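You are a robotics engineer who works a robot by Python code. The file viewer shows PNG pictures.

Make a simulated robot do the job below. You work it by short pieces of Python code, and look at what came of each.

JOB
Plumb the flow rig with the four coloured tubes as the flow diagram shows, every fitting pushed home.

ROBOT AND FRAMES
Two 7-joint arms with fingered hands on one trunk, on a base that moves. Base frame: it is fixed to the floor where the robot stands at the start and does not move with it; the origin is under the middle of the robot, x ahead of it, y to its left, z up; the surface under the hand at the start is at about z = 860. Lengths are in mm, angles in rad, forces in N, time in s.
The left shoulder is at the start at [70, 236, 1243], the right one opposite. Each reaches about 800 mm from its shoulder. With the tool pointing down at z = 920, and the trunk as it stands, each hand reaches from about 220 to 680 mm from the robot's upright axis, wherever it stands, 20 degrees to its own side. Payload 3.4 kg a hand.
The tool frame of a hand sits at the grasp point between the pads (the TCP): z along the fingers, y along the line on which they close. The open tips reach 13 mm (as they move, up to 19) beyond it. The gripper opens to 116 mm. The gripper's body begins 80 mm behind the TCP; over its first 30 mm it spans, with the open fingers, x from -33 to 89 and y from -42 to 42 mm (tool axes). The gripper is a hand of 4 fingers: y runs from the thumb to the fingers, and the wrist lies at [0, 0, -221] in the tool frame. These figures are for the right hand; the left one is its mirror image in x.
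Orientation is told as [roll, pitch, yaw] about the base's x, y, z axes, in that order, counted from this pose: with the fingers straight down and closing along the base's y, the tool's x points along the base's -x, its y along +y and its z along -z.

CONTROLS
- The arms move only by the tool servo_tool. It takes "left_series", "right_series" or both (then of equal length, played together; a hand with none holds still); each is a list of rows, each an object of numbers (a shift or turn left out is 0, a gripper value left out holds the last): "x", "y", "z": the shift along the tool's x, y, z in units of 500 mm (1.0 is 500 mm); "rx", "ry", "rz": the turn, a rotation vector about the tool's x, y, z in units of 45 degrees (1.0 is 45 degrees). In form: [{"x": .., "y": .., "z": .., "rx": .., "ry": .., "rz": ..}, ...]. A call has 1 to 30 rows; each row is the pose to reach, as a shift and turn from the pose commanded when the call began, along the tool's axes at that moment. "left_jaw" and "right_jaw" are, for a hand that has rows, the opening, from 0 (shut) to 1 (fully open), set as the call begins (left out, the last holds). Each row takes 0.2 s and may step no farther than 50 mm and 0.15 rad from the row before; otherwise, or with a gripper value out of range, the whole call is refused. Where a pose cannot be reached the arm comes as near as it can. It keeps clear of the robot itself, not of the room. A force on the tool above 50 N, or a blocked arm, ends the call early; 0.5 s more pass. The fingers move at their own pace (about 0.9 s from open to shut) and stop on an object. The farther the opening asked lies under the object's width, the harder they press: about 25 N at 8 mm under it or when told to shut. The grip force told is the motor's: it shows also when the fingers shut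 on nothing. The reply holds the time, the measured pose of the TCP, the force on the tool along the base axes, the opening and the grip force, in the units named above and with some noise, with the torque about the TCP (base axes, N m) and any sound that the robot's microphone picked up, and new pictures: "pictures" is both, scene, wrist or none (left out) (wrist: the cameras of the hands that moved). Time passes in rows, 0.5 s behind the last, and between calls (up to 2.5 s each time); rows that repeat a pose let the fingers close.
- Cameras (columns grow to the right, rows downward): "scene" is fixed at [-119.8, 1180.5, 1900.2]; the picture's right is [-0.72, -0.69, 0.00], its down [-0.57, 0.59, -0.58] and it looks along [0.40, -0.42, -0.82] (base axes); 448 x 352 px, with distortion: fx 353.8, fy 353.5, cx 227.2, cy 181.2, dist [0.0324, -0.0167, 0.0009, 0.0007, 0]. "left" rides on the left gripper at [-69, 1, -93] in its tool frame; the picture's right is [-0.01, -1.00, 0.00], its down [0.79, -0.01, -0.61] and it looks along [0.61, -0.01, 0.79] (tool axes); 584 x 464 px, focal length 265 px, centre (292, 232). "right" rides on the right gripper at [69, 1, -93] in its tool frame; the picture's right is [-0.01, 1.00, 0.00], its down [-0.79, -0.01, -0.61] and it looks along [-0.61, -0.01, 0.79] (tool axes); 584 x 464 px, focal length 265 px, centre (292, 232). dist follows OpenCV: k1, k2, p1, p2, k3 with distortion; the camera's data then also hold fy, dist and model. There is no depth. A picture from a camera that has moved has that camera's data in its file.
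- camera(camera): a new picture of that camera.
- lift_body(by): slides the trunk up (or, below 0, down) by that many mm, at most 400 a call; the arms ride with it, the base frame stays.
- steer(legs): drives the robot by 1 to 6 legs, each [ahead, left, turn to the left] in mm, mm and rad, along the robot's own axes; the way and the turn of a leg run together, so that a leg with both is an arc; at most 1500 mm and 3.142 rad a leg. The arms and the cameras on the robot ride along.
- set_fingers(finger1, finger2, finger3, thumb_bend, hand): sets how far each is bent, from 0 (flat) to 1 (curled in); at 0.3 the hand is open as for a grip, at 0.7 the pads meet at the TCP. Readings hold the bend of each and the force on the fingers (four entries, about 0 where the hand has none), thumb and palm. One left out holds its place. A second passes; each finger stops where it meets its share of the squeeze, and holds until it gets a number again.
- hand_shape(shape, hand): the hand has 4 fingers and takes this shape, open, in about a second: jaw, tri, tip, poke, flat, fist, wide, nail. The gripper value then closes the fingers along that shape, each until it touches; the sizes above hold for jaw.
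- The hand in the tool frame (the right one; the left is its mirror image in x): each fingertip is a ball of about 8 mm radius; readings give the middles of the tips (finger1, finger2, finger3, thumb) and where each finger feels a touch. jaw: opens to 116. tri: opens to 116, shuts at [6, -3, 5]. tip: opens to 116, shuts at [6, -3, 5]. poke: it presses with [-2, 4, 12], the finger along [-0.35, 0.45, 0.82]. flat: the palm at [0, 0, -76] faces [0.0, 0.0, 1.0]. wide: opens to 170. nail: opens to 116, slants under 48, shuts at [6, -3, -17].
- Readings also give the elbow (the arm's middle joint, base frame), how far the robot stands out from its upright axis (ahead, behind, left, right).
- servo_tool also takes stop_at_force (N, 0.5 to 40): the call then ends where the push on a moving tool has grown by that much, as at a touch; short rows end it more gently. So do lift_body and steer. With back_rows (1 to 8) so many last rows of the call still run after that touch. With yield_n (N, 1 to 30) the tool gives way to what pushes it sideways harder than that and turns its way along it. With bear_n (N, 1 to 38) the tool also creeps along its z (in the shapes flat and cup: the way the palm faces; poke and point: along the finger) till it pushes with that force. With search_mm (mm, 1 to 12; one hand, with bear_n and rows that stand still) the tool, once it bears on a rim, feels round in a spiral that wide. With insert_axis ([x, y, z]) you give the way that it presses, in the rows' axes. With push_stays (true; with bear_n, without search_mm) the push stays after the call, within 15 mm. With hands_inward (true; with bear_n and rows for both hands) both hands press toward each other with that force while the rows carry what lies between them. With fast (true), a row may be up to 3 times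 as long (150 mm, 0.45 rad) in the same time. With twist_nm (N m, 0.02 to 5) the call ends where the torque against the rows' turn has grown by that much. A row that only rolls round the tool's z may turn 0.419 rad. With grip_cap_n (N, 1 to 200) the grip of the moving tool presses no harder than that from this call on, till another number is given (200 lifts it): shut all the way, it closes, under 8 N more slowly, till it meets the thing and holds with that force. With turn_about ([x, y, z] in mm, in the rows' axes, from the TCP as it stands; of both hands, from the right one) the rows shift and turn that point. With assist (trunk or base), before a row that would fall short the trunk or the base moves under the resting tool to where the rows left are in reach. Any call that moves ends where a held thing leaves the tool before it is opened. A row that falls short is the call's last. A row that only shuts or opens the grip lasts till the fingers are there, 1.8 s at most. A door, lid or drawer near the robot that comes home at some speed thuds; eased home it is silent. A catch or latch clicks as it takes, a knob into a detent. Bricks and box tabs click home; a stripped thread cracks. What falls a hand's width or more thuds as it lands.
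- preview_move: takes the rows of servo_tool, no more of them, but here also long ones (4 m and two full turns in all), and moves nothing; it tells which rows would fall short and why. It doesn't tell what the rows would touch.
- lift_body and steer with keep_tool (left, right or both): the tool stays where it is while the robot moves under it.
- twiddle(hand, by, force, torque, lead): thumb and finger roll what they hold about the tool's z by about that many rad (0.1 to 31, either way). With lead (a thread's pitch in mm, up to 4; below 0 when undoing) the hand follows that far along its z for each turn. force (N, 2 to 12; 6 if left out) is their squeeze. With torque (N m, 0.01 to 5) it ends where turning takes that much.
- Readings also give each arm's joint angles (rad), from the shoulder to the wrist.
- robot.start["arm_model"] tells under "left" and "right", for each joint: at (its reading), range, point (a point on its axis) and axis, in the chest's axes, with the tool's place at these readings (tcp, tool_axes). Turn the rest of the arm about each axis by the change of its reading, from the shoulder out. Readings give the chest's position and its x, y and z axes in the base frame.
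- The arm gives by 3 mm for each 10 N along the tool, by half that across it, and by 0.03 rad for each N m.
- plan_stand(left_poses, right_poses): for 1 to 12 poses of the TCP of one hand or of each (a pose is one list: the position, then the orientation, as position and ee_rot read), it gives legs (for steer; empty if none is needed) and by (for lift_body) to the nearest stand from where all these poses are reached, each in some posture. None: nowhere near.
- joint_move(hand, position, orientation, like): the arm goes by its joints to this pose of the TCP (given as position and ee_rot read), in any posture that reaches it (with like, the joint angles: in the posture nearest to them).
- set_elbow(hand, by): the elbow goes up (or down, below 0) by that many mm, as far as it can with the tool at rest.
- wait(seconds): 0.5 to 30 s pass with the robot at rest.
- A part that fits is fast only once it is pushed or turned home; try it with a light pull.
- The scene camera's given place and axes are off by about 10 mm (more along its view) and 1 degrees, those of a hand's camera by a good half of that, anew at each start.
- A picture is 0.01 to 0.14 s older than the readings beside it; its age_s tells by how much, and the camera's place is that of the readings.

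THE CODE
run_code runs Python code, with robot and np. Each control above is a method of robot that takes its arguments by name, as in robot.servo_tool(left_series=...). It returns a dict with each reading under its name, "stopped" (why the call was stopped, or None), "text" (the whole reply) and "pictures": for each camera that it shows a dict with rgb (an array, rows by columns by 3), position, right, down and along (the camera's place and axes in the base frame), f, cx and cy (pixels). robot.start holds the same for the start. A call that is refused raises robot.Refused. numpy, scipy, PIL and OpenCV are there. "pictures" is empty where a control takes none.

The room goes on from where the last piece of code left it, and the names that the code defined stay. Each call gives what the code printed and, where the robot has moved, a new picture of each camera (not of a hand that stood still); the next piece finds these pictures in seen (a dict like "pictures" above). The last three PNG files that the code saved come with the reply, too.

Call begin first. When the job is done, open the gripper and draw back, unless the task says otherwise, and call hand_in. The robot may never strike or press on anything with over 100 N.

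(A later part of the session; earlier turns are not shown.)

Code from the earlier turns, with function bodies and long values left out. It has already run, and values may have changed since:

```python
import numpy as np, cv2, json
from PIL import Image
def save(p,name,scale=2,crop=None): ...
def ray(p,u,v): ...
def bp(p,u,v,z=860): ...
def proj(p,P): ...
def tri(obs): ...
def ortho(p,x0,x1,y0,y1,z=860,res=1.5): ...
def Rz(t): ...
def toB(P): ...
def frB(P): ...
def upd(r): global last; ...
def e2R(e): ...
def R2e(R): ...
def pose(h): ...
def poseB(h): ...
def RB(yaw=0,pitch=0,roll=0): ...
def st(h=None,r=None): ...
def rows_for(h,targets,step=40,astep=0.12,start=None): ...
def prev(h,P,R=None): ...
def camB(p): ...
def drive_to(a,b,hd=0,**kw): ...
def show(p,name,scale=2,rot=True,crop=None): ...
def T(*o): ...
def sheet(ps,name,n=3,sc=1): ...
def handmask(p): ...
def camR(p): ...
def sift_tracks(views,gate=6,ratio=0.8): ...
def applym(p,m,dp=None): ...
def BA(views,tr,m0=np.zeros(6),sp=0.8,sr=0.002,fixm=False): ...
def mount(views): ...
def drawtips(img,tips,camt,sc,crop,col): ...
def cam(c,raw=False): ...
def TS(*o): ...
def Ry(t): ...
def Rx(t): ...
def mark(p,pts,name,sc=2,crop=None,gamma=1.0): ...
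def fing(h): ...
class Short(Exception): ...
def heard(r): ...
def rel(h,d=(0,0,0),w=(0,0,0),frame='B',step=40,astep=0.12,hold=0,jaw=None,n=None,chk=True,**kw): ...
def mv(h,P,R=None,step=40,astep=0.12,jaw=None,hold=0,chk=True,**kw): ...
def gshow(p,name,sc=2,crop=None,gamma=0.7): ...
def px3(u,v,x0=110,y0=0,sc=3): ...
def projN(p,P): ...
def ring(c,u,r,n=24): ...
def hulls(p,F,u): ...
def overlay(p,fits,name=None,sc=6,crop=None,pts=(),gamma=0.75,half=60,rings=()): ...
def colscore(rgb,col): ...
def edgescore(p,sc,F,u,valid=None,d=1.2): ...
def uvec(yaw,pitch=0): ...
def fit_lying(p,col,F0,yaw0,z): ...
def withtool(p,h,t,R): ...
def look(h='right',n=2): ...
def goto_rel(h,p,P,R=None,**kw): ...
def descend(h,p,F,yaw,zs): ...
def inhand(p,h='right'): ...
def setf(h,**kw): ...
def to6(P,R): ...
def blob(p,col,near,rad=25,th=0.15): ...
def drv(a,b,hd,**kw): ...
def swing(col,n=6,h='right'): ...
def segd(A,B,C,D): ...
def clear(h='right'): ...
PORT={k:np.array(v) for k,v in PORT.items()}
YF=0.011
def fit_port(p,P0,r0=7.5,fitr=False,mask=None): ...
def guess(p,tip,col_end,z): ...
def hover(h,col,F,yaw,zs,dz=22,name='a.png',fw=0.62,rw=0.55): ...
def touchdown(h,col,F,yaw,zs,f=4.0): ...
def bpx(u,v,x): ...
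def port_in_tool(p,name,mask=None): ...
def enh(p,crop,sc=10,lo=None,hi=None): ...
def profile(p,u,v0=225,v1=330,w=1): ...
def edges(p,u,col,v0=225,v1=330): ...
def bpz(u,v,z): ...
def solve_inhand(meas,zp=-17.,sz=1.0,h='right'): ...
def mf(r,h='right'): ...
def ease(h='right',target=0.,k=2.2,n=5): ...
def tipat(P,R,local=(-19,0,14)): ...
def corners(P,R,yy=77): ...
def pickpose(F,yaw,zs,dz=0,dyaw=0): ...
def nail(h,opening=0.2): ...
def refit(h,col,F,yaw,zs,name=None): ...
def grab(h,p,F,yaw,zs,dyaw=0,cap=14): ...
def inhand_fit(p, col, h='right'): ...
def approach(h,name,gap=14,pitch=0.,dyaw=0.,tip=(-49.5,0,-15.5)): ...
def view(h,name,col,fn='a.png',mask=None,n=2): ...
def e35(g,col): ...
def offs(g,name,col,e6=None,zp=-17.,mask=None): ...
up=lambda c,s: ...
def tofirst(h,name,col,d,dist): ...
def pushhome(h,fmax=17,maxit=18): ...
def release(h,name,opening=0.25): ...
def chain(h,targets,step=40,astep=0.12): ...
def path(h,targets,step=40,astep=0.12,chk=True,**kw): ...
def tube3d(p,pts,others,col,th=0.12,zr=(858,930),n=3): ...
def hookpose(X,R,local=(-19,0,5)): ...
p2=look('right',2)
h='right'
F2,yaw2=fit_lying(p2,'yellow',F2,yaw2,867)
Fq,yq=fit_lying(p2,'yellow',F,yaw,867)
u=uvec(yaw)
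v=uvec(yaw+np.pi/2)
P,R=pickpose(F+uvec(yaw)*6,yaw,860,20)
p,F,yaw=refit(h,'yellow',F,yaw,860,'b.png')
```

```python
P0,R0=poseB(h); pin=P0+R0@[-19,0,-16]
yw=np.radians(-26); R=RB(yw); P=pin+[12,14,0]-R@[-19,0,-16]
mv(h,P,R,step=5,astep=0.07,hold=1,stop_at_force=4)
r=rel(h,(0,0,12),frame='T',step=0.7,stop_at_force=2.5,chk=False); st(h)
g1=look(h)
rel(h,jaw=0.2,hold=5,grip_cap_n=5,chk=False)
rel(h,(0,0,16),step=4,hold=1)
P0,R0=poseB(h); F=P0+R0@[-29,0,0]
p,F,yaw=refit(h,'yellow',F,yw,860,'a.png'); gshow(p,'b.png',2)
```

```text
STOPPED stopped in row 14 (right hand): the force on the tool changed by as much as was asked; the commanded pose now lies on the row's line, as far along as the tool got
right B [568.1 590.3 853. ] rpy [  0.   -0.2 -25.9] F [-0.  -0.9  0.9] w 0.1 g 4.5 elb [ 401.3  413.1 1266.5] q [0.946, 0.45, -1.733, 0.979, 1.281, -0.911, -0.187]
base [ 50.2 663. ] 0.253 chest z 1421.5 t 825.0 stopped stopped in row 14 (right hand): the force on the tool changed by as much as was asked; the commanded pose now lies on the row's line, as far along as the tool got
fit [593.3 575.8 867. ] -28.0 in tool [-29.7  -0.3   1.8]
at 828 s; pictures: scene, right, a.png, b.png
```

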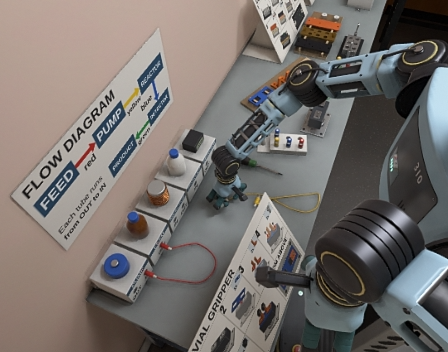

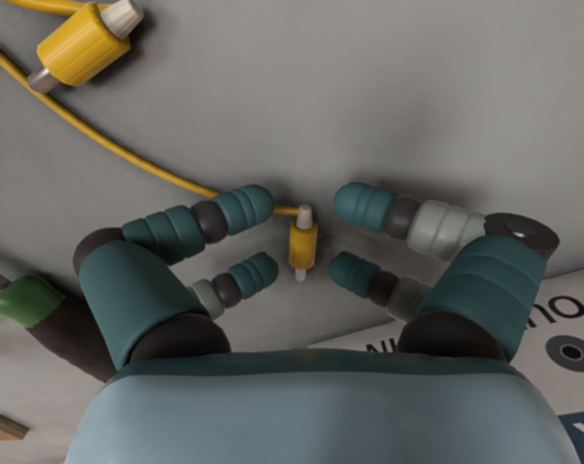

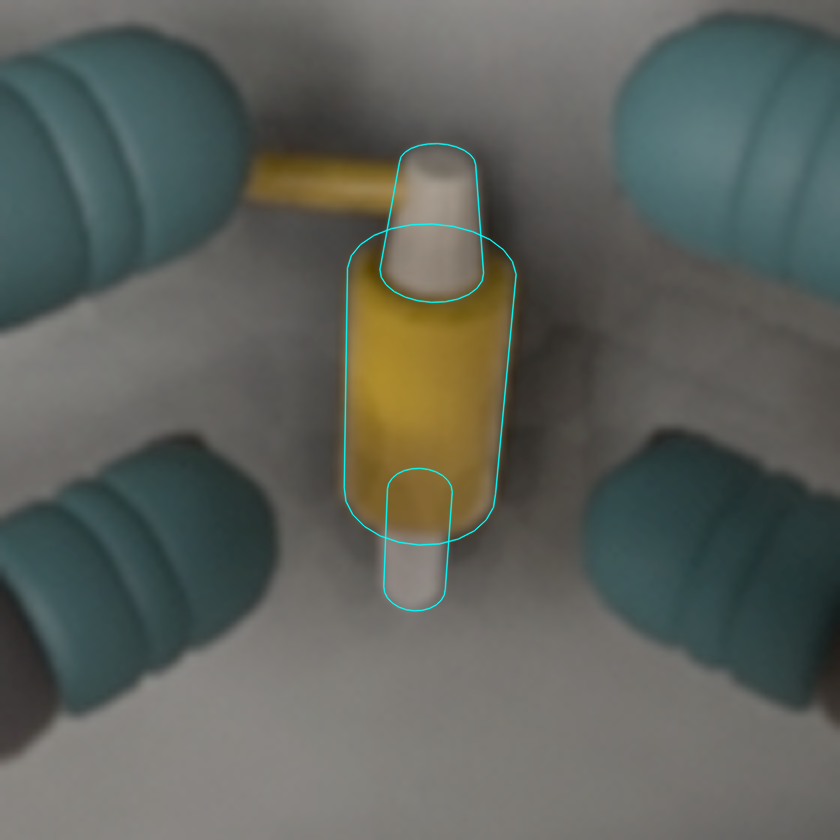

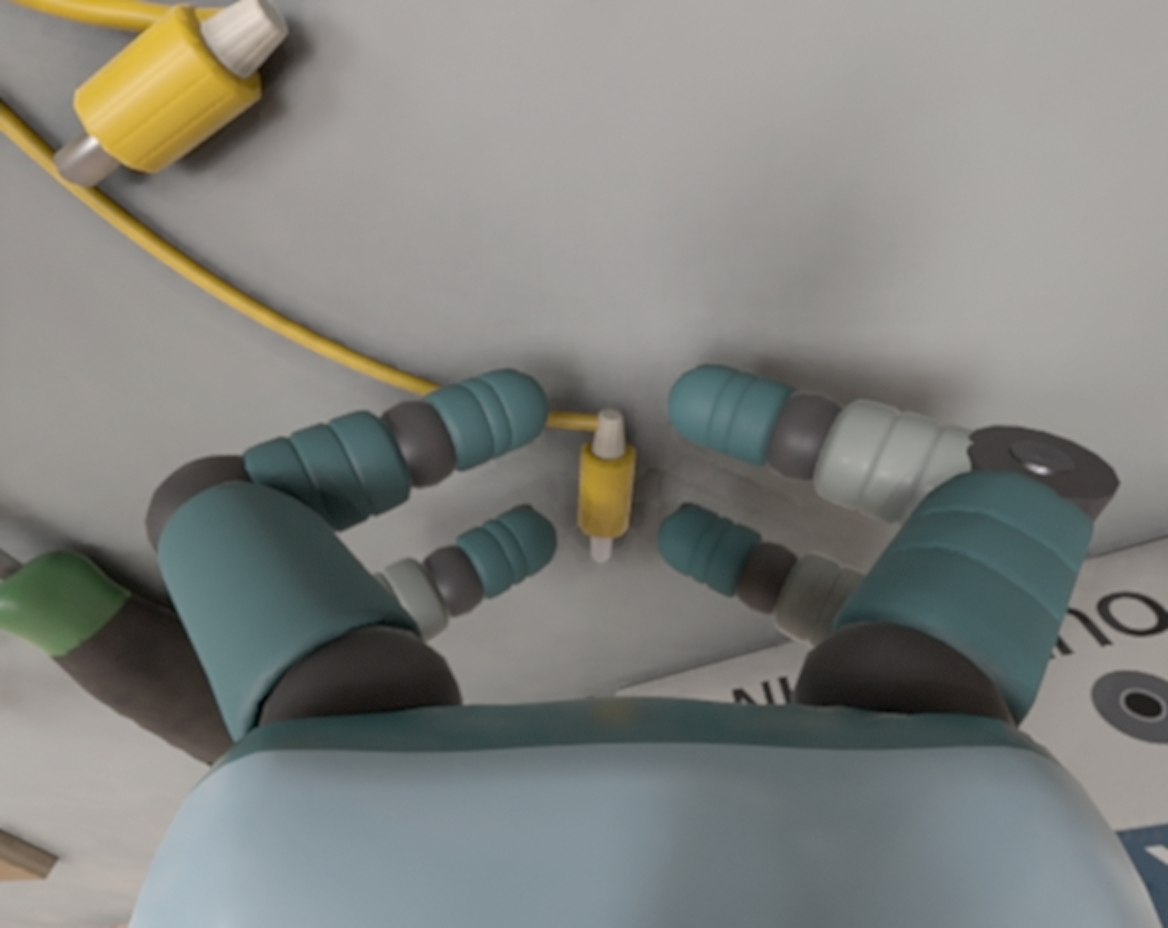

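```python
rel(h,(-70,-20,90),step=15); clear(h)
drv(122,690,0.30,stop_at_force=10); st(h); clear(h)
P,R=pickpose(F,yaw,860,18)
Rn=RB(YF); Pn=PORT['rin']-Rn@np.array([-34.5,0,-15.5])
chain(h,[(P,R),(P-[0,0,18],R),(Pn+[-50,0,25],Rn),(Pn,Rn)],step=20)
```

```text
card clearance upper/fore/hand/cam [393, 138, 126, 91] reach 416
base [120.1 693.6] 17.5 None
right B [573.1 618.2 959.3] rpy [  0.   -0.1 -23.1] F [-0.4  0.1 -0.1] w 23.2 g 0.1 elb [ 485.3  365.6 1325.7] q [1.101, 0.843, -1.765, 1.747, 1.124, -1.11, 0.176]
base [120.1 693.6] 0.305 chest z 1421.2 t 833.3 stopped None
card clearance upper/fore/hand/cam [347, 173, 164, 119] reach 416
18 every row is in reach
at 833 s; pictures: scene, right, left
```

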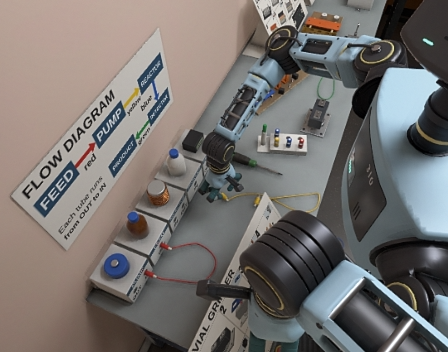

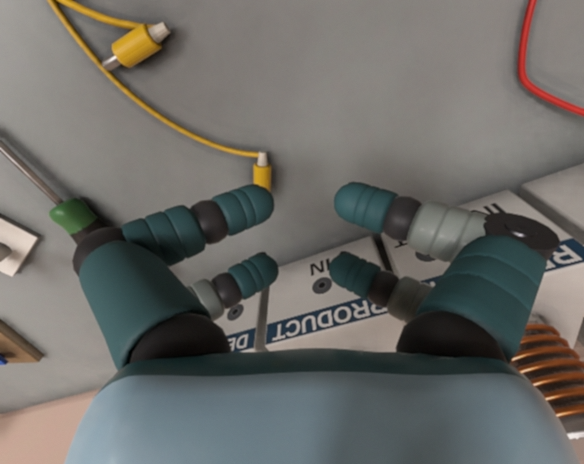

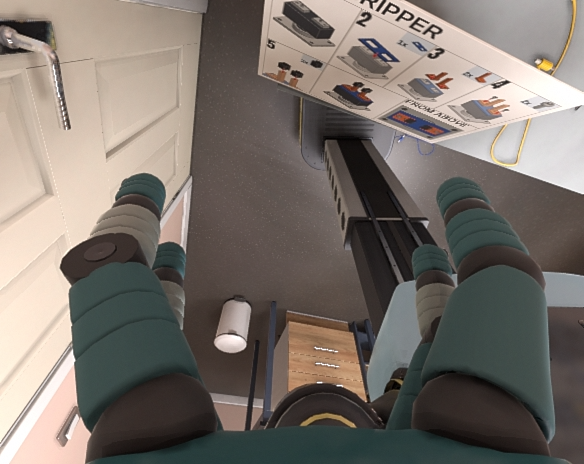

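```python
P,R=pickpose(F,yaw,860,50); mv(h,P,R,step=15,stop_at_force=6)
P,R=pickpose(F,yaw,860,20); mv(h,P,R,step=8,hold=2,stop_at_force=5)
p,F,yaw=refit(h,'yellow',F,yaw,860,'b.png')
qa,qb=grab(h,p,F,yaw,860,cap=14)
```

```text
fit [593.  576.9 867. ] -27.5 in tool [-35.    1.8   5.1]
STOPPED stopped in row 13 (right hand): the force on the tool changed by as much as was asked; the commanded pose now lies on the row's line, as far along as the tool got
right B [564.  593.  851.2] rpy [ -0.1   0.  -27.2] F [-0.9 -0.1  2.4] w 23.5 g 0.1 elb [ 470.3  386.5 1278.7] q [0.888, 0.723, -1.789, 1.429, 1.044, -0.881, 0.166]
base [120.  693.5] 0.305 chest z 1423.2 t 843.1 stopped stopped in row 13 (right hand): the force on the tool changed by as much as was asked; the commanded pose now lies on the row's line, as far along as the tool got
tips [[19.7, 19.5, -18.2], [-19.3, 20.6, -18.3], [-18.6, -19.9, -17.8], [19.4, -19.3, -17.9]] ff [0.2, 0.1, 1.1, 0.0, 0.3, 0.1] bend [0.67, 0.67, 0.67, 0.48] T [-0.02, -0.03, -0.05]
tips [[19.3, 7.1, -18.3], [-19.5, 12.5, -18.3], [-19.1, -13.8, -17.8], [19.0, -6.2, -18.0]] ff [0.0, 5.4, 5.9, 0.0, 0.1, 0.0] bend [0.76, 0.72, 0.72, 0.54] T [-0.02, -0.06, -0.03]
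tips [[18.6, 6.8, -18.7], [-18.9, 11.6, -17.8], [-19.1, -11.6, -18.2], [18.5, -5.5, -18.7]] ff [0.1, 10.6, 10.9, 0.0, 0.0, 0.1] bend [0.77, 0.73, 0.73, 0.55] T [0.01, 0.01, 0.01]
[None, [-18.5, 6.9, -16.5], [-19.0, -6.1, -16.7], None]
at 848 s; pictures: scene, right, b.png, a.png
```

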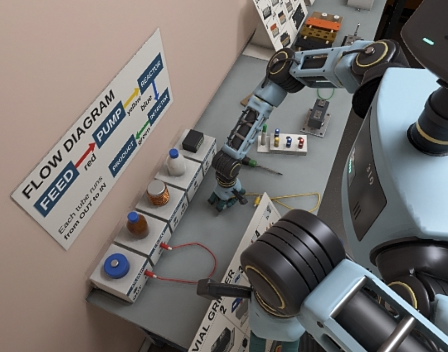

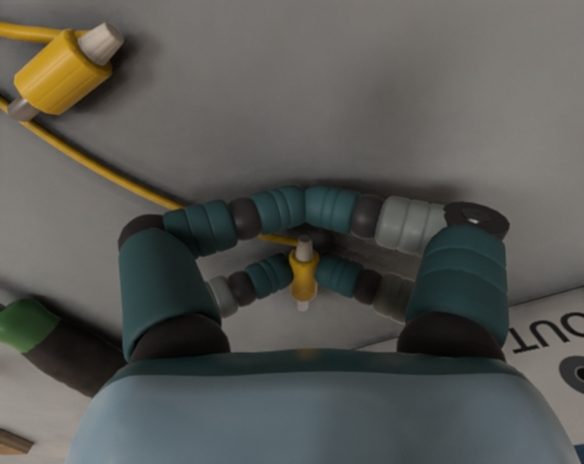

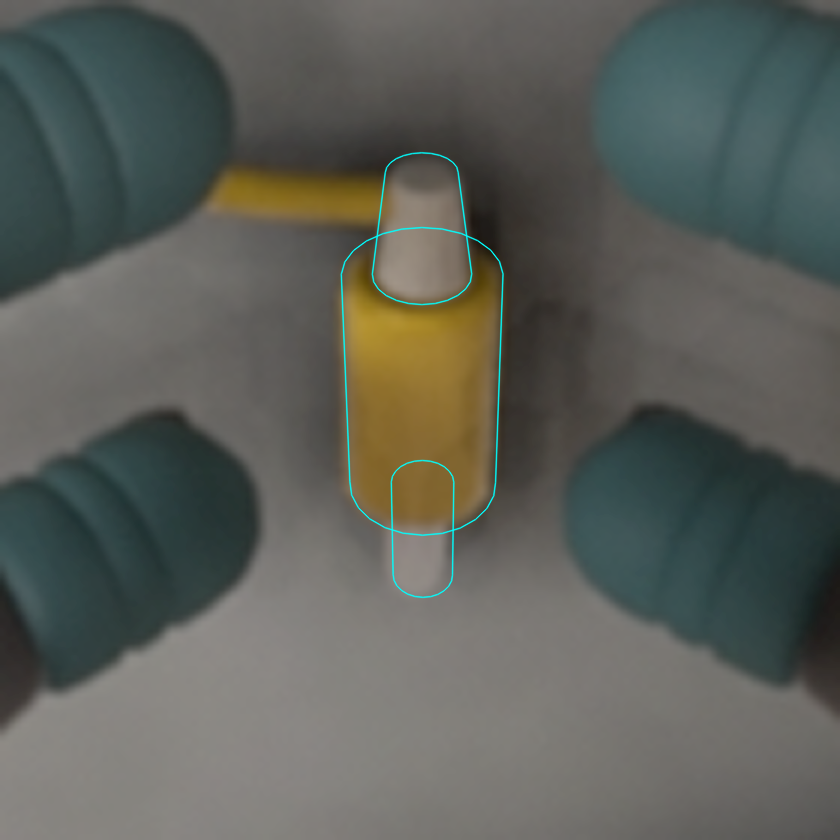

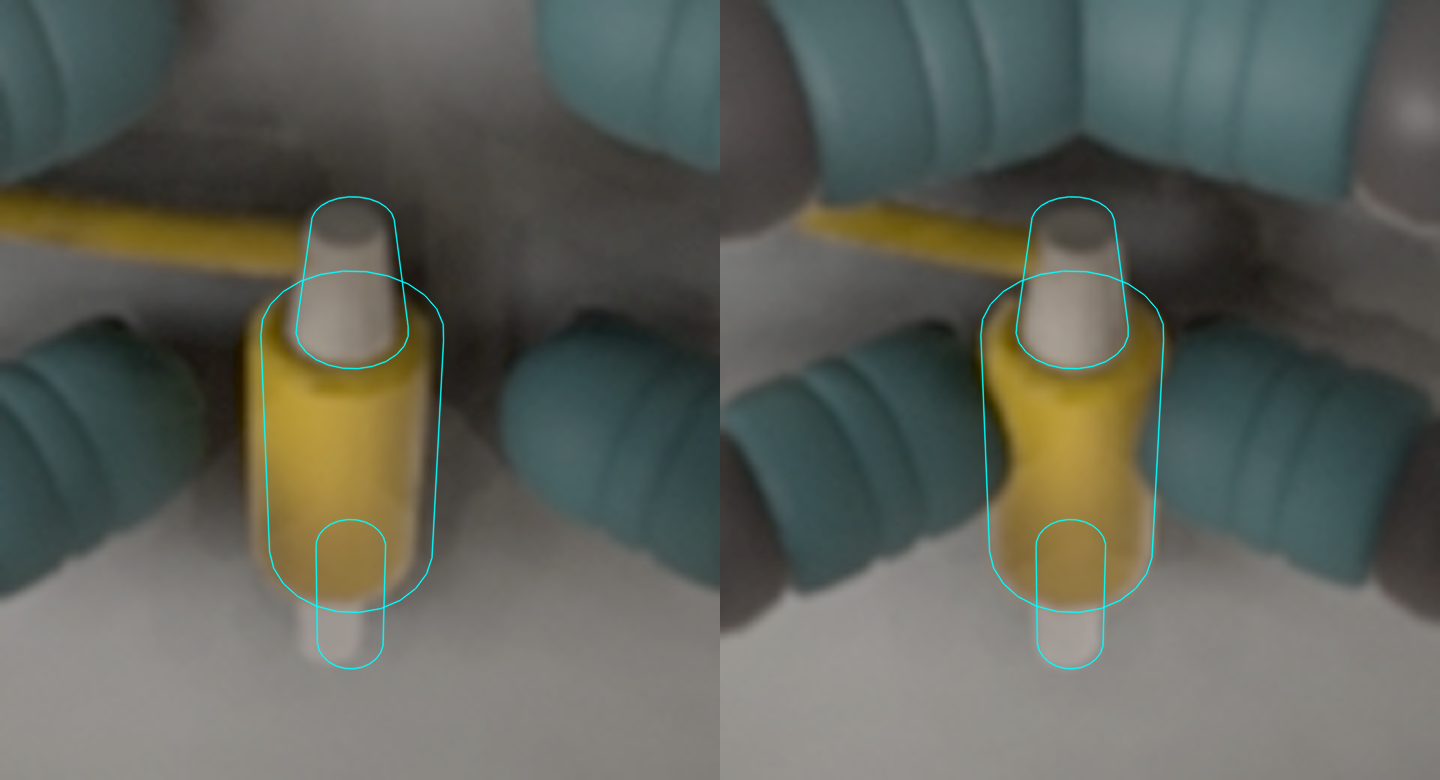

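```python
mv(h,(580,620,900),RB(-0.2),step=12,stop_at_force=6)
approach(h,'rin',gap=10)
g,ct=view(h,'rin','yellow'); d,pt=offs(g,'rin','yellow',mask=up)
```

```text
right B [619.8 739.1 888.1] rpy [-0.2  0.2  0.6] F [ 0.   0.9 -1.1] w 1.5 g 13.9 elb [ 487.   516.8 1273.1] q [0.998, 0.253, -1.716, 0.956, 1.239, -1.038, -0.442]
base [120.  693.5] 0.305 chest z 1423.5 t 858.5 stopped None
card clearance upper/fore/hand/cam [222, 157, 201, 184] reach 540
tips [[18.6, 6.8, -18.7], [-18.9, 11.6, -17.8], [-19.1, -11.6, -18.2], [18.5, -5.5, -18.7]] ff [0.2, 10.4, 10.7, 0.1, 0.0, 0.0] bend [0.77, 0.73, 0.73, 0.55] T [0.01, -0.0, 0.01]
port [680.  740.7 904.1] tool [-60.1   1.7 -16.1] 0.56 px [306.3 322.1]
col [(261.5, 0.08), (266.9, -0.03), (302.4, -0.06)] lum [(235.7, 0.12), (241.1, 0.13), (261.2, -0.25), (264.1, -0.1), (266.9, 0.13), (301.5, -0.17), (311.3, -0.3), (315.0, 0.14), (317.6, -0.21), (320.9, 0.09)]
F [-31.6   0.  -17.7] pitch 3.4 tip [-45.6   0.  -18.6] res [0. 0. 0.]
{'e3': 261.5, 'e5': 302.4} port-tip (a,b,z) [13.4  1.8 -2.5] world pitch 3.1 ring score 0.56
at 858 s; pictures: scene, right, a.png
```

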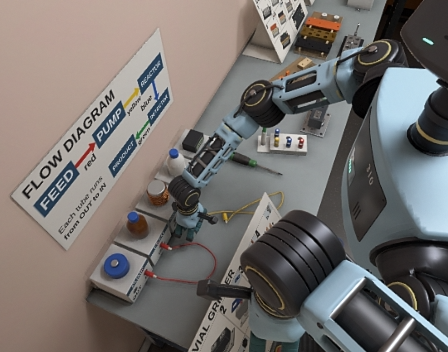

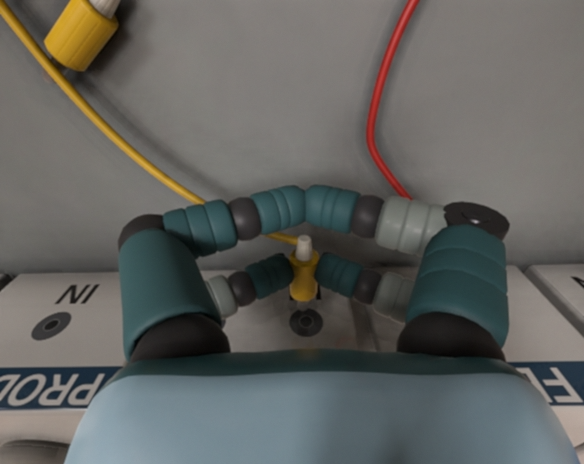

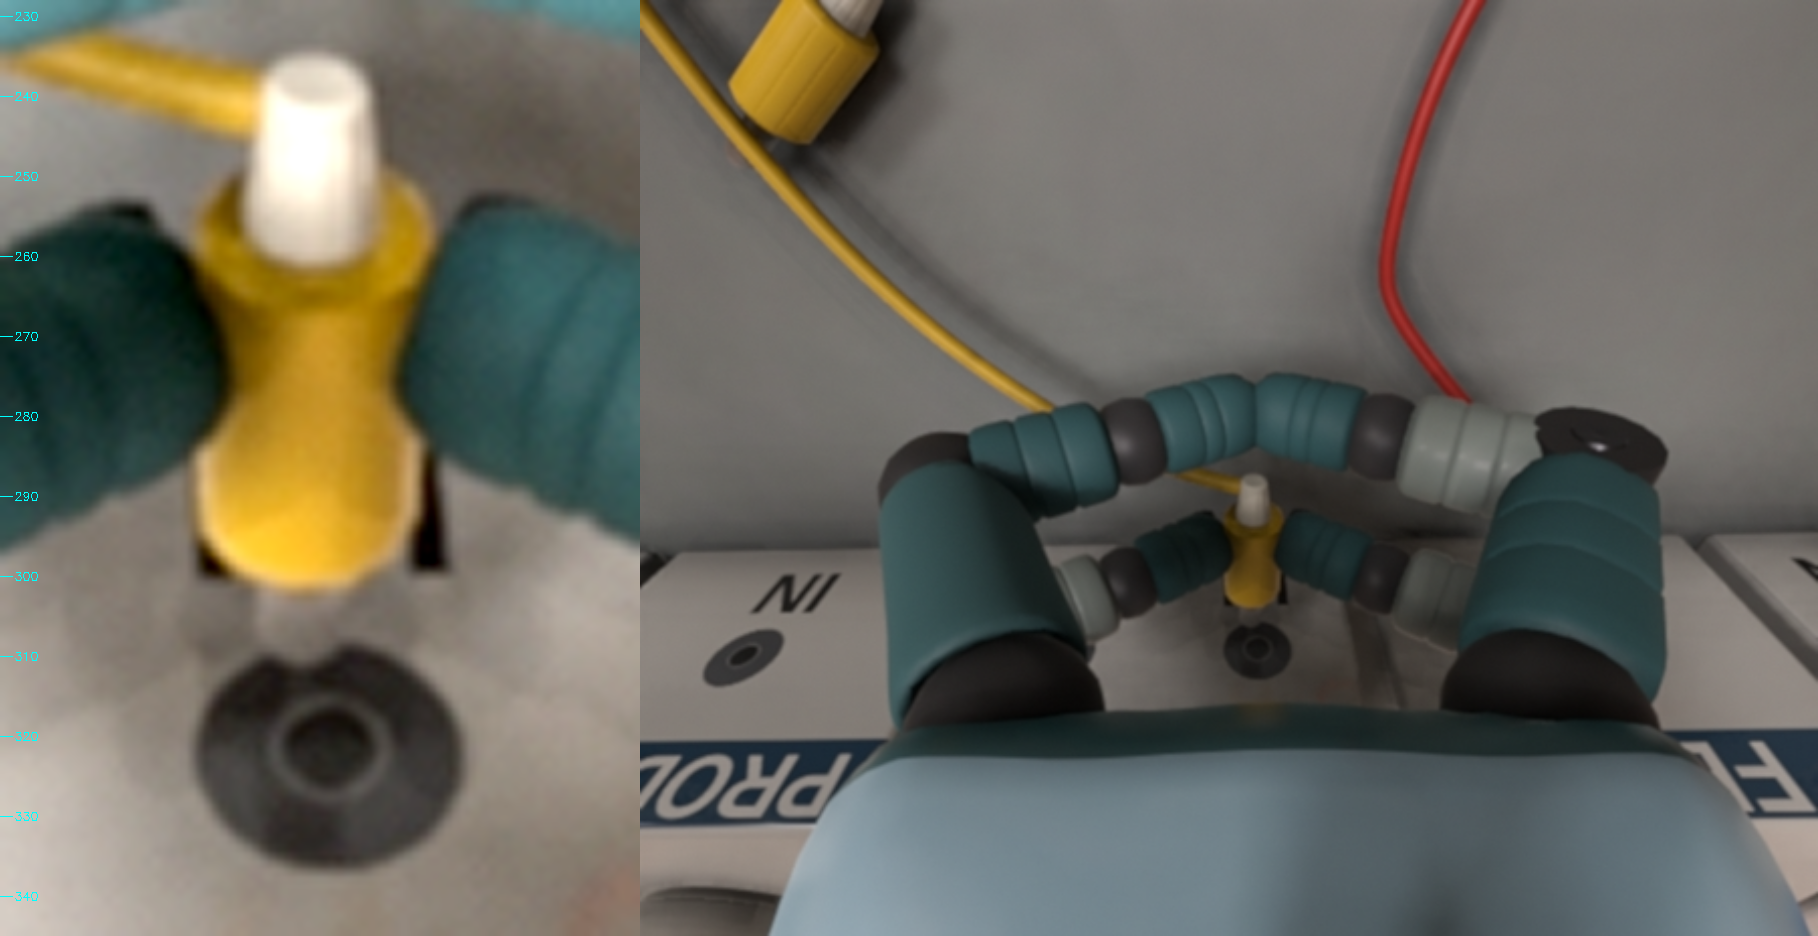

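```python
g=tofirst(h,'rin','yellow',(0,1.8,0),12)
```

```text
STOPPED stopped in row 14 (right hand): the force on the tool changed by as much as was asked; the commanded pose now lies on the row's line, as far along as the tool got
right B [632.9 741.1 888.5] rpy [-0.3  0.1  0.5] F [-1.   0.6 -0.1] w 1.5 g 14.3 elb [ 485.3  526.6 1272.6] q [0.998, 0.209, -1.695, 0.86, 1.262, -1.04, -0.506]
base [119.9 693.5] 0.305 chest z 1423.5 t 862.8 stopped stopped in row 14 (right hand): the force on the tool changed by as much as was asked; the commanded pose now lies on the row's line, as far along as the tool got
advance [12.9  2.1  0.3]
F [-32.    0.  -18.5] pitch 6.8 tip [-45.9   0.  -20.2] res [-0.  0.  0.]
{'e3': 260.9, 'e5': 303.6} port-tip (a,b,z) [ 0.4 -0.8 -5.2] world pitch 6.7 ring score 0.53
at 863 s; pictures: scene, right, a.png
```

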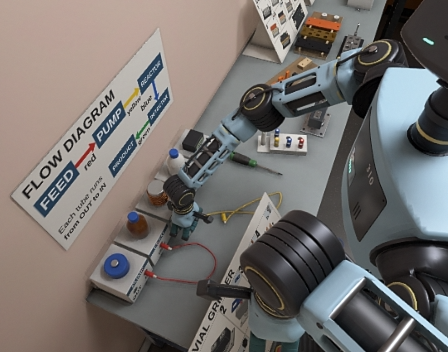

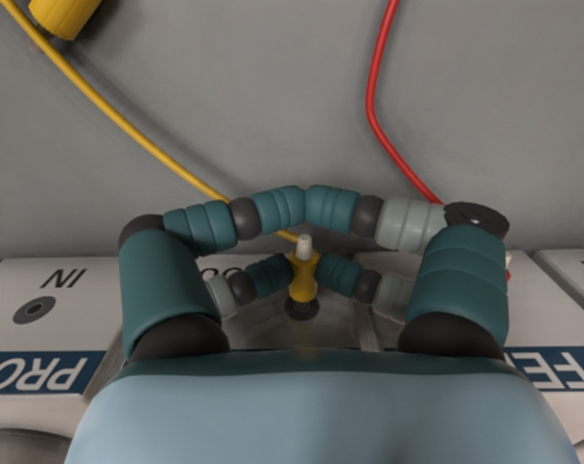

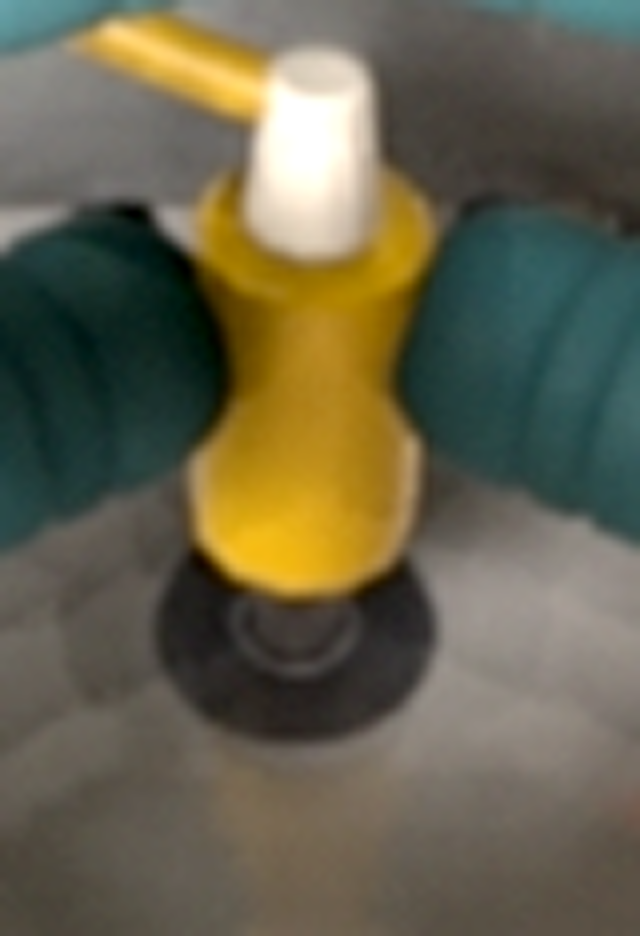

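```python
rel(h,(0,-0.4,1.5),n=2,hold=2,chk=False)
ok=pushhome(h); print(ok)
g=look(h); Image.fromarray(enh(g,(265,228,345,345),8)).save('a.png')
```

```text
0 [0.5 0.1 0.5] [-2.5 -0.1 -0.4] [10.4, 11.1]
1 [1.  1.5 0.8] [-4.4 -0.3  0.1] [10.6, 11.1]
2 [4.2 0.9 0.6] [-3.4 -0.2 -0.2] [16.8, 17.6]
3 [5.2 1.2 0.2] [-5.2 -0.   0.1] [17.1, 17.6]
4 [4.6 1.1 0.4] [-6.4 -0.2  0.5] [17.1, 17.6]
5 [ 6.2  0.5 -1.3] [-8.5 -1.1  0.4] [16.8, 18.4]
6 [ 7.6 -0.  -0.3] [-11.   -0.6   0.6] [16.9, 18.2]
7 [ 8.  -0.1  0.2] [-11.6  -0.8   0.3] [16.6, 18.0]
8 [7.3 0.3 0.6] [-13.9  -0.9   0.1] [16.8, 18.2]
>> heard: snap
9 [12.  -0.2  2.4] [-10.6  -0.7  -0.4] [16.7, 17.6]
10 [12.4 -0.1  2.4] [-13.2  -1.   -0.8] [16.8, 17.7]
11 [12.7  0.1  2.2] [-16.6  -2.3  -0.4] [16.3, 19.1]
True
at 878 s; pictures: scene, right, left, a.png
```

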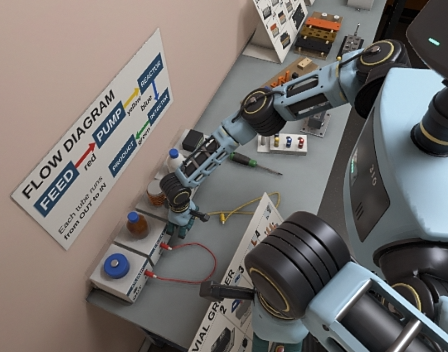

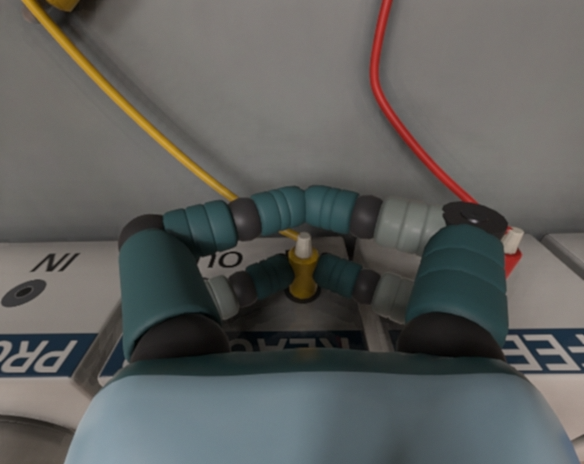

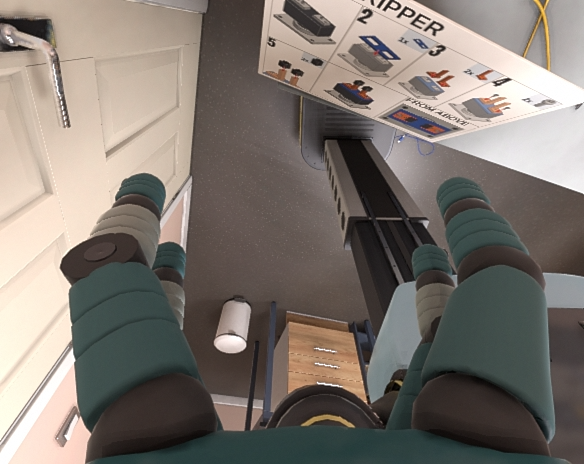

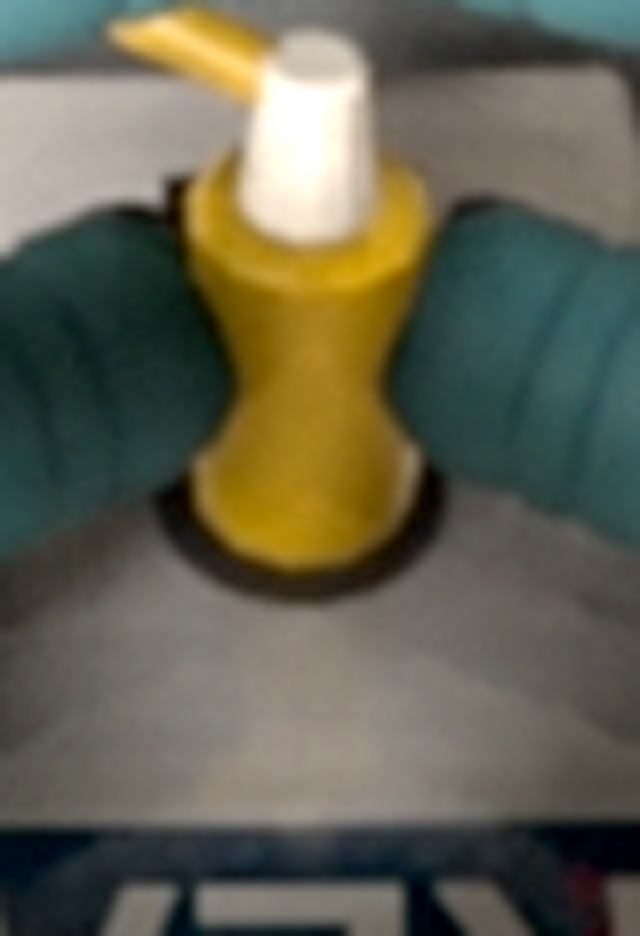

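```python
gd=release(h,'rin')
mv(h,(590,700,960),step=15); clear(h)
mv(h,(560,610,980),RB(np.radians(-50)),step=15,hold=1); clear(h)
p2=look(h); gshow(p2,'b.png',2.5)
```

```text
ease [646.  740.2 891.6] [-10.9  -1.8  -0.2]
  ease [645.3 740.1 891.6] [-3.1 -0.3 -0.8]
  ease [644.  740.8 890.2] [ 1.4 -0.3 -0.9]
  ease [643.8 740.7 890.1] [ 2.2 -0.5 -0.5]
  ease [643.8 740.7 890.1] [ 2.8 -0.9 -0.3]
  ease [644.2 740.8 890. ] [-1.7 -0.9 -0.7]
  ease [644.5 740.9 890. ] [-4.8 -1.  -0.4]
  ease [645.2 742.4 890.1] [-5.9 -1.2 -0.2]
right B [638.5 740.3 915.2] rpy [-0.3  0.1  0.6] F [-0.3  0.1 -0.8] w 28.5 g 0.1 elb [ 497.9  514.7 1282.4] q [1.038, 0.271, -1.667, 0.977, 1.246, -1.103, -0.468]
base [120.1 693.6] 0.305 chest z 1425.2 t 893.0 stopped None
card clearance upper/fore/hand/cam [304, 177, 172, 125] reach 462
card clearance upper/fore/hand/cam [356, 172, 155, 111] reach 394
at 897 s; pictures: scene, right, left, a.png, b.png
```

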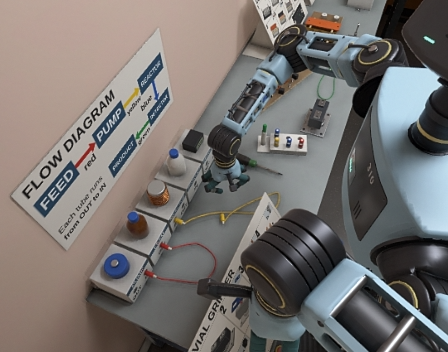

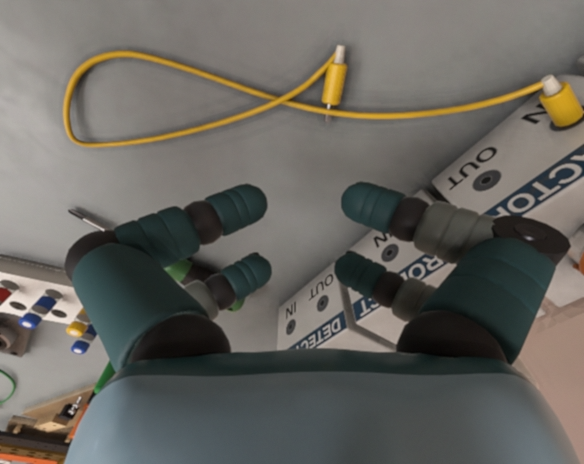

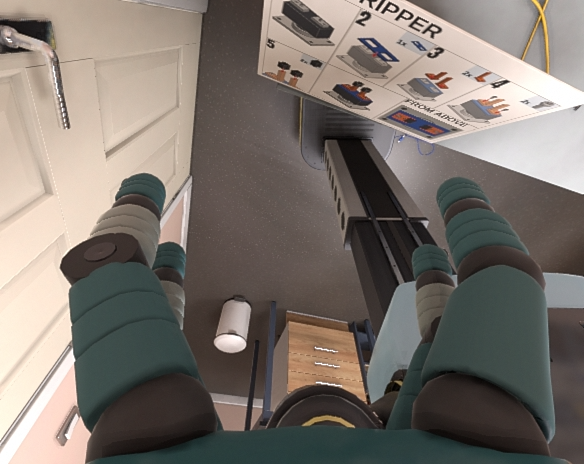

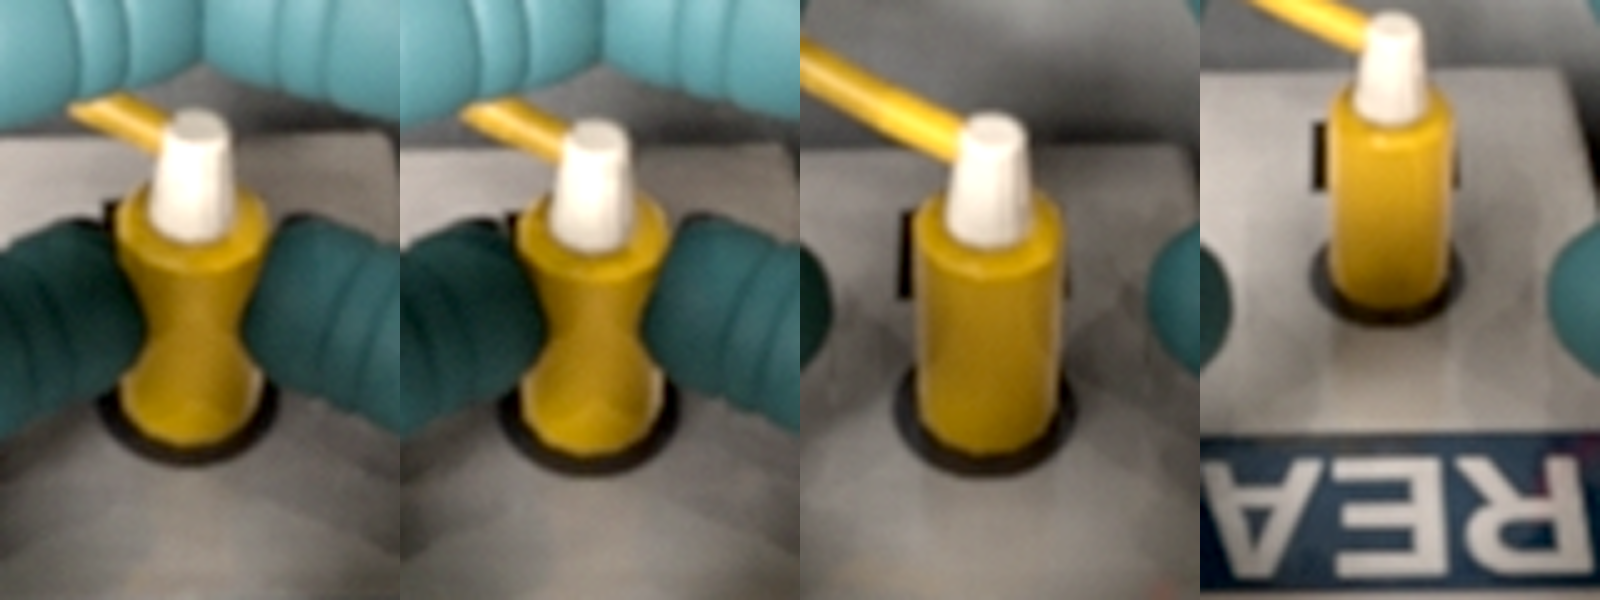

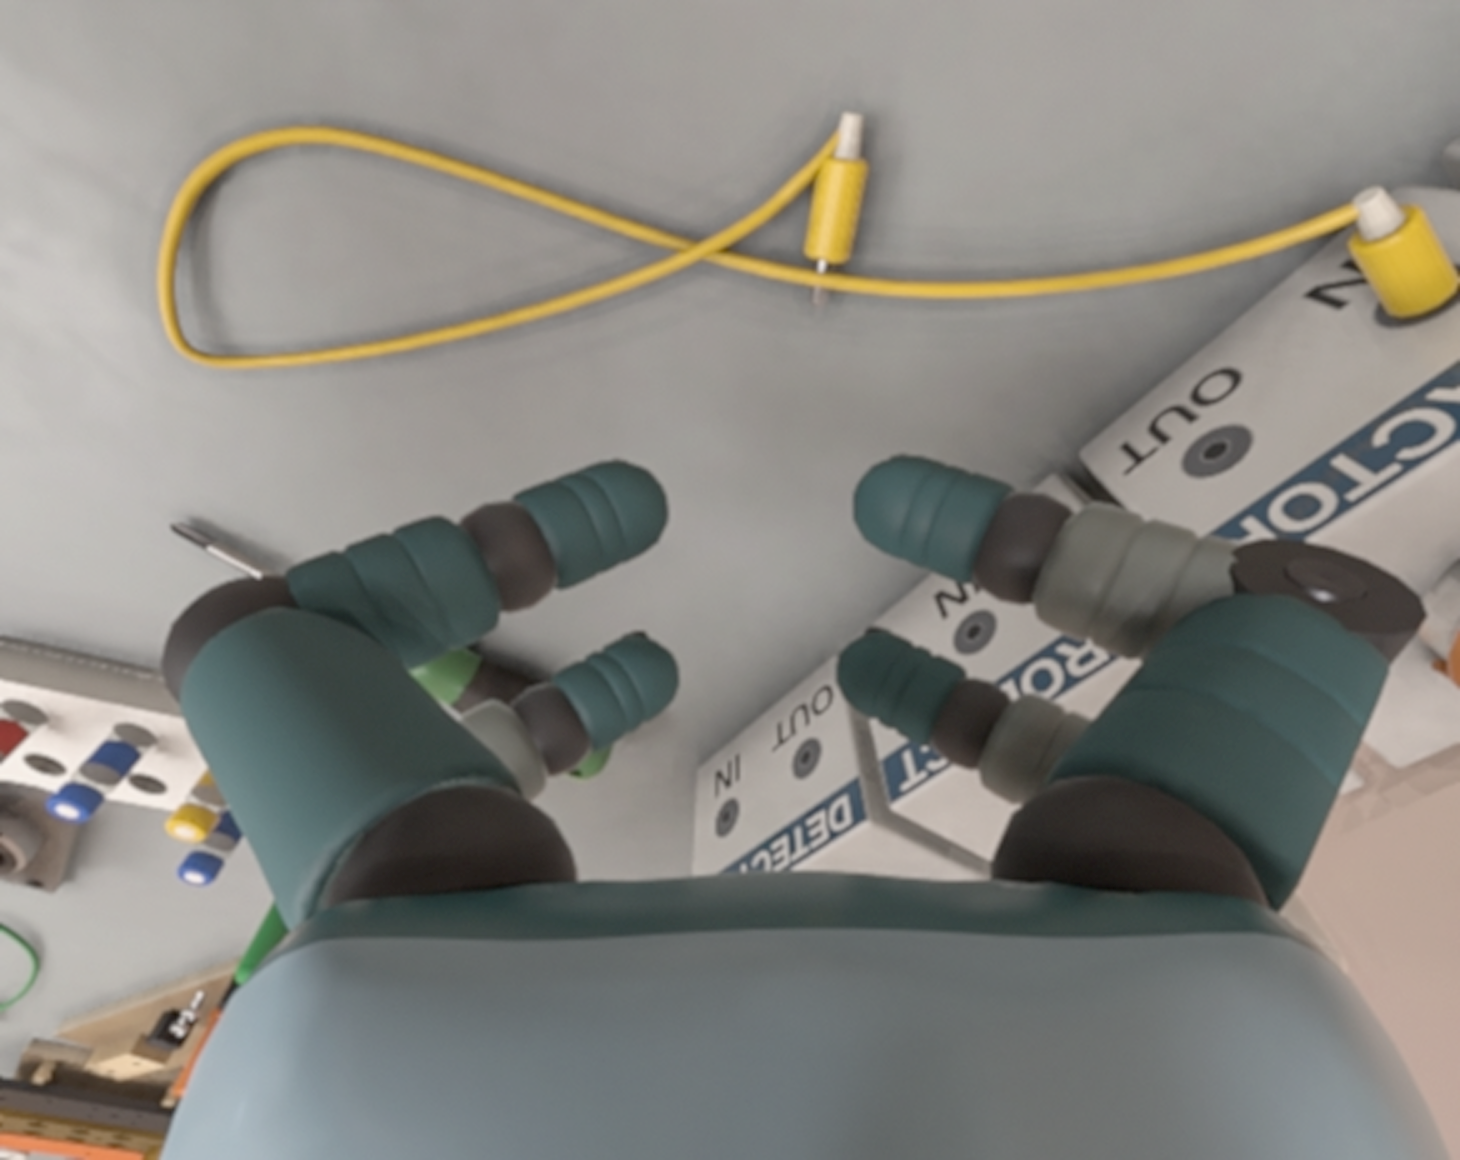

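```python
F,yaw=guess(p2,(818/2.5,305/2.5),(852/2.5,113/2.5),867); F,yaw=fit_lying(p2,'yellow',F,yaw,867); print(F,np.degrees(yaw))
u=uvec(yaw); v=uvec(yaw+np.pi/2)
for px in [(835,140),(800,182),(750,222),(705,250),(640,280),(540,312),(400,343),(220,362),(165,270),(310,133),(520,185),(660,240),(820,280),(960,290)]:
    X=bp(p2,px[0]/2.5,px[1]/2.5,862.5); print(px,X[:2],round((X-F)@u,1),round((X-F)@v,1))
overlay(p2,[(F,u)],'a.png',6,half=70);
```

```text
[560.  647.7 867. ] -59.67801884349361
(835, 140) [542.2 671.1] -29.2 -3.6
(800, 182) [541.4 657.4] -17.8 -11.2
(750, 222) [536.7 640.5] -5.5 -23.8
(705, 250) [530.8 626. ] 4.0 -36.2
(640, 280) [520.1 606.5] 15.5 -55.3
(540, 312) [500.5 578.4] 29.8 -86.4
(400, 343) [469.3 540.9] 46.4 -132.3
(220, 362) [424.7 497.2] 61.6 -192.8
(165, 270) [403.9 517.1] 33.9 -200.7
(310, 133) [427.2 580.9] -9.4 -148.4
(520, 185) [478.6 606.1] -5.2 -91.3
(660, 240) [518.5 619.7] 3.3 -50.0
(820, 280) [564.2 641.7] 7.3 0.5
(960, 290) [600.8 667.3] 3.7 45.1
at 897 s; pictures: a.png
```

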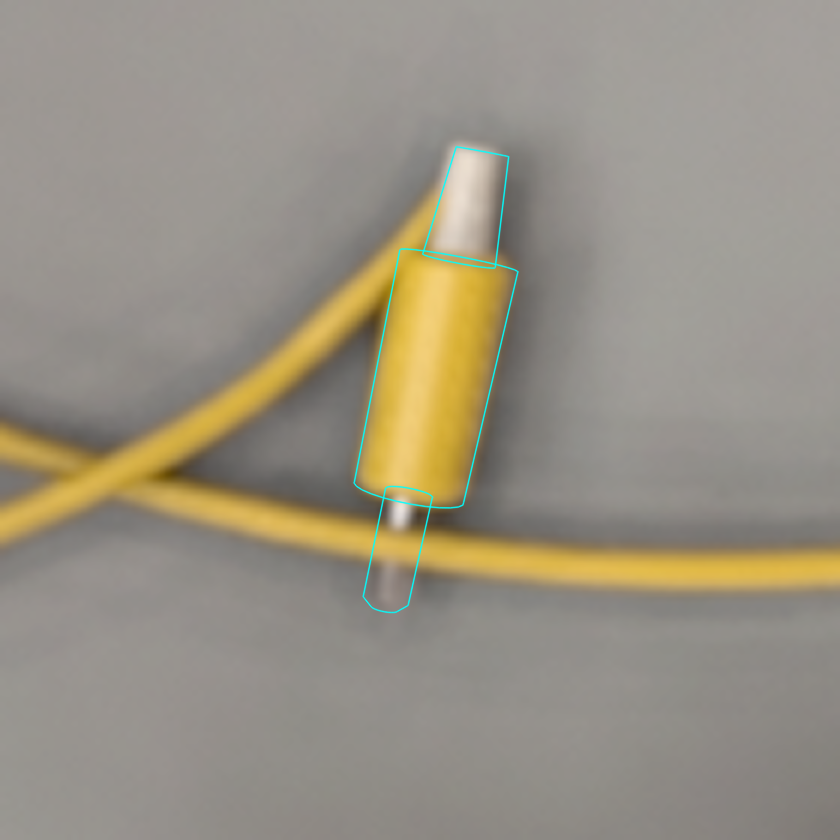

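```python
rel(h,jaw=0.33,hold=4,grip_cap_n=5); fing(h)
P,R=pickpose(F,yaw,860,60); corners(P,R); mv(h,P,R,step=12,stop_at_force=6); clear(h)
P,R=pickpose(F,yaw,860,24); mv(h,P,R,step=8,hold=2,stop_at_force=4); clear(h)
p,F,yaw=refit(h,'yellow',F,yaw,860,'b.png')
qa,qb=grab(h,p,F-uvec(yaw)*1.5,yaw,860,cap=6)
```

```text
tips [[18.9, 26.3, -15.8], [-19.1, 25.2, -16.1], [-19.4, -26.1, -16.5], [19.1, -25.8, -15.9]] ff [0.1, 0.1, 0.0, 0.0, 0.0, 0.0] bend [0.61, 0.61, 0.61, 0.48] T [-0.0, 0.04, 0.04]
[[492.0, 612.0, 954.0], [625.0, 690.0, 954.0], [460.0, 665.0, 954.0], [593.0, 743.0, 954.0]]
card clearance upper/fore/hand/cam [297, 123, 126, 119] reach 448
card clearance upper/fore/hand/cam [281, 118, 129, 129] reach 473
fit [558.8 649.4 867. ] -58.8 in tool [-33.4   0.4   7.8]
STOPPED stopped in row 11 (right hand): the force on the tool changed by as much as was asked; the commanded pose now lies on the row's line, as far along as the tool got
right B [541.  679.7 853.5] rpy [  0.5   0.2 -58.5] F [-0.6 -1.   1.5] w 37.3 g 0.1 elb [ 467.   434.  1251.4] q [0.819, 0.513, -1.679, 1.361, 0.941, -1.007, 0.824]
base [120.  693.5] 0.305 chest z 1424.1 t 908.9 stopped stopped in row 11 (right hand): the force on the tool changed by as much as was asked; the commanded pose now lies on the row's line, as far along as the tool got
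tips [[18.9, 26.3, -15.8], [-19.1, 25.2, -16.1], [-19.4, -26.1, -16.5], [19.1, -25.8, -15.9]] ff [0.0, 0.1, 0.3, 0.0, 1.3, 0.0] bend [0.61, 0.61, 0.61, 0.48] T [-0.02, 0.03, 0.01]
tips [[18.9, 7.4, -15.9], [-19.6, 13.5, -18.8], [-18.5, -11.2, -19.9], [19.4, -4.1, -15.3]] ff [0.1, 2.3, 2.5, 0.0, 0.0, 0.0] bend [0.76, 0.71, 0.74, 0.58] T [0.03, 0.01, -0.02]
tips [[18.9, 7.4, -15.9], [-19.2, 13.6, -18.5], [-18.3, -11.0, -19.9], [19.4, -4.1, -15.3]] ff [0.0, 2.3, 2.4, 0.1, 0.0, 0.0] bend [0.75, 0.72, 0.74, 0.58] T [-0.02, 0.01, 0.0]
[None, [-17.9, 7.3, -16.0], [-19.2, -5.6, -17.2], None]
at 914 s; pictures: scene, right, b.png, a.png
```

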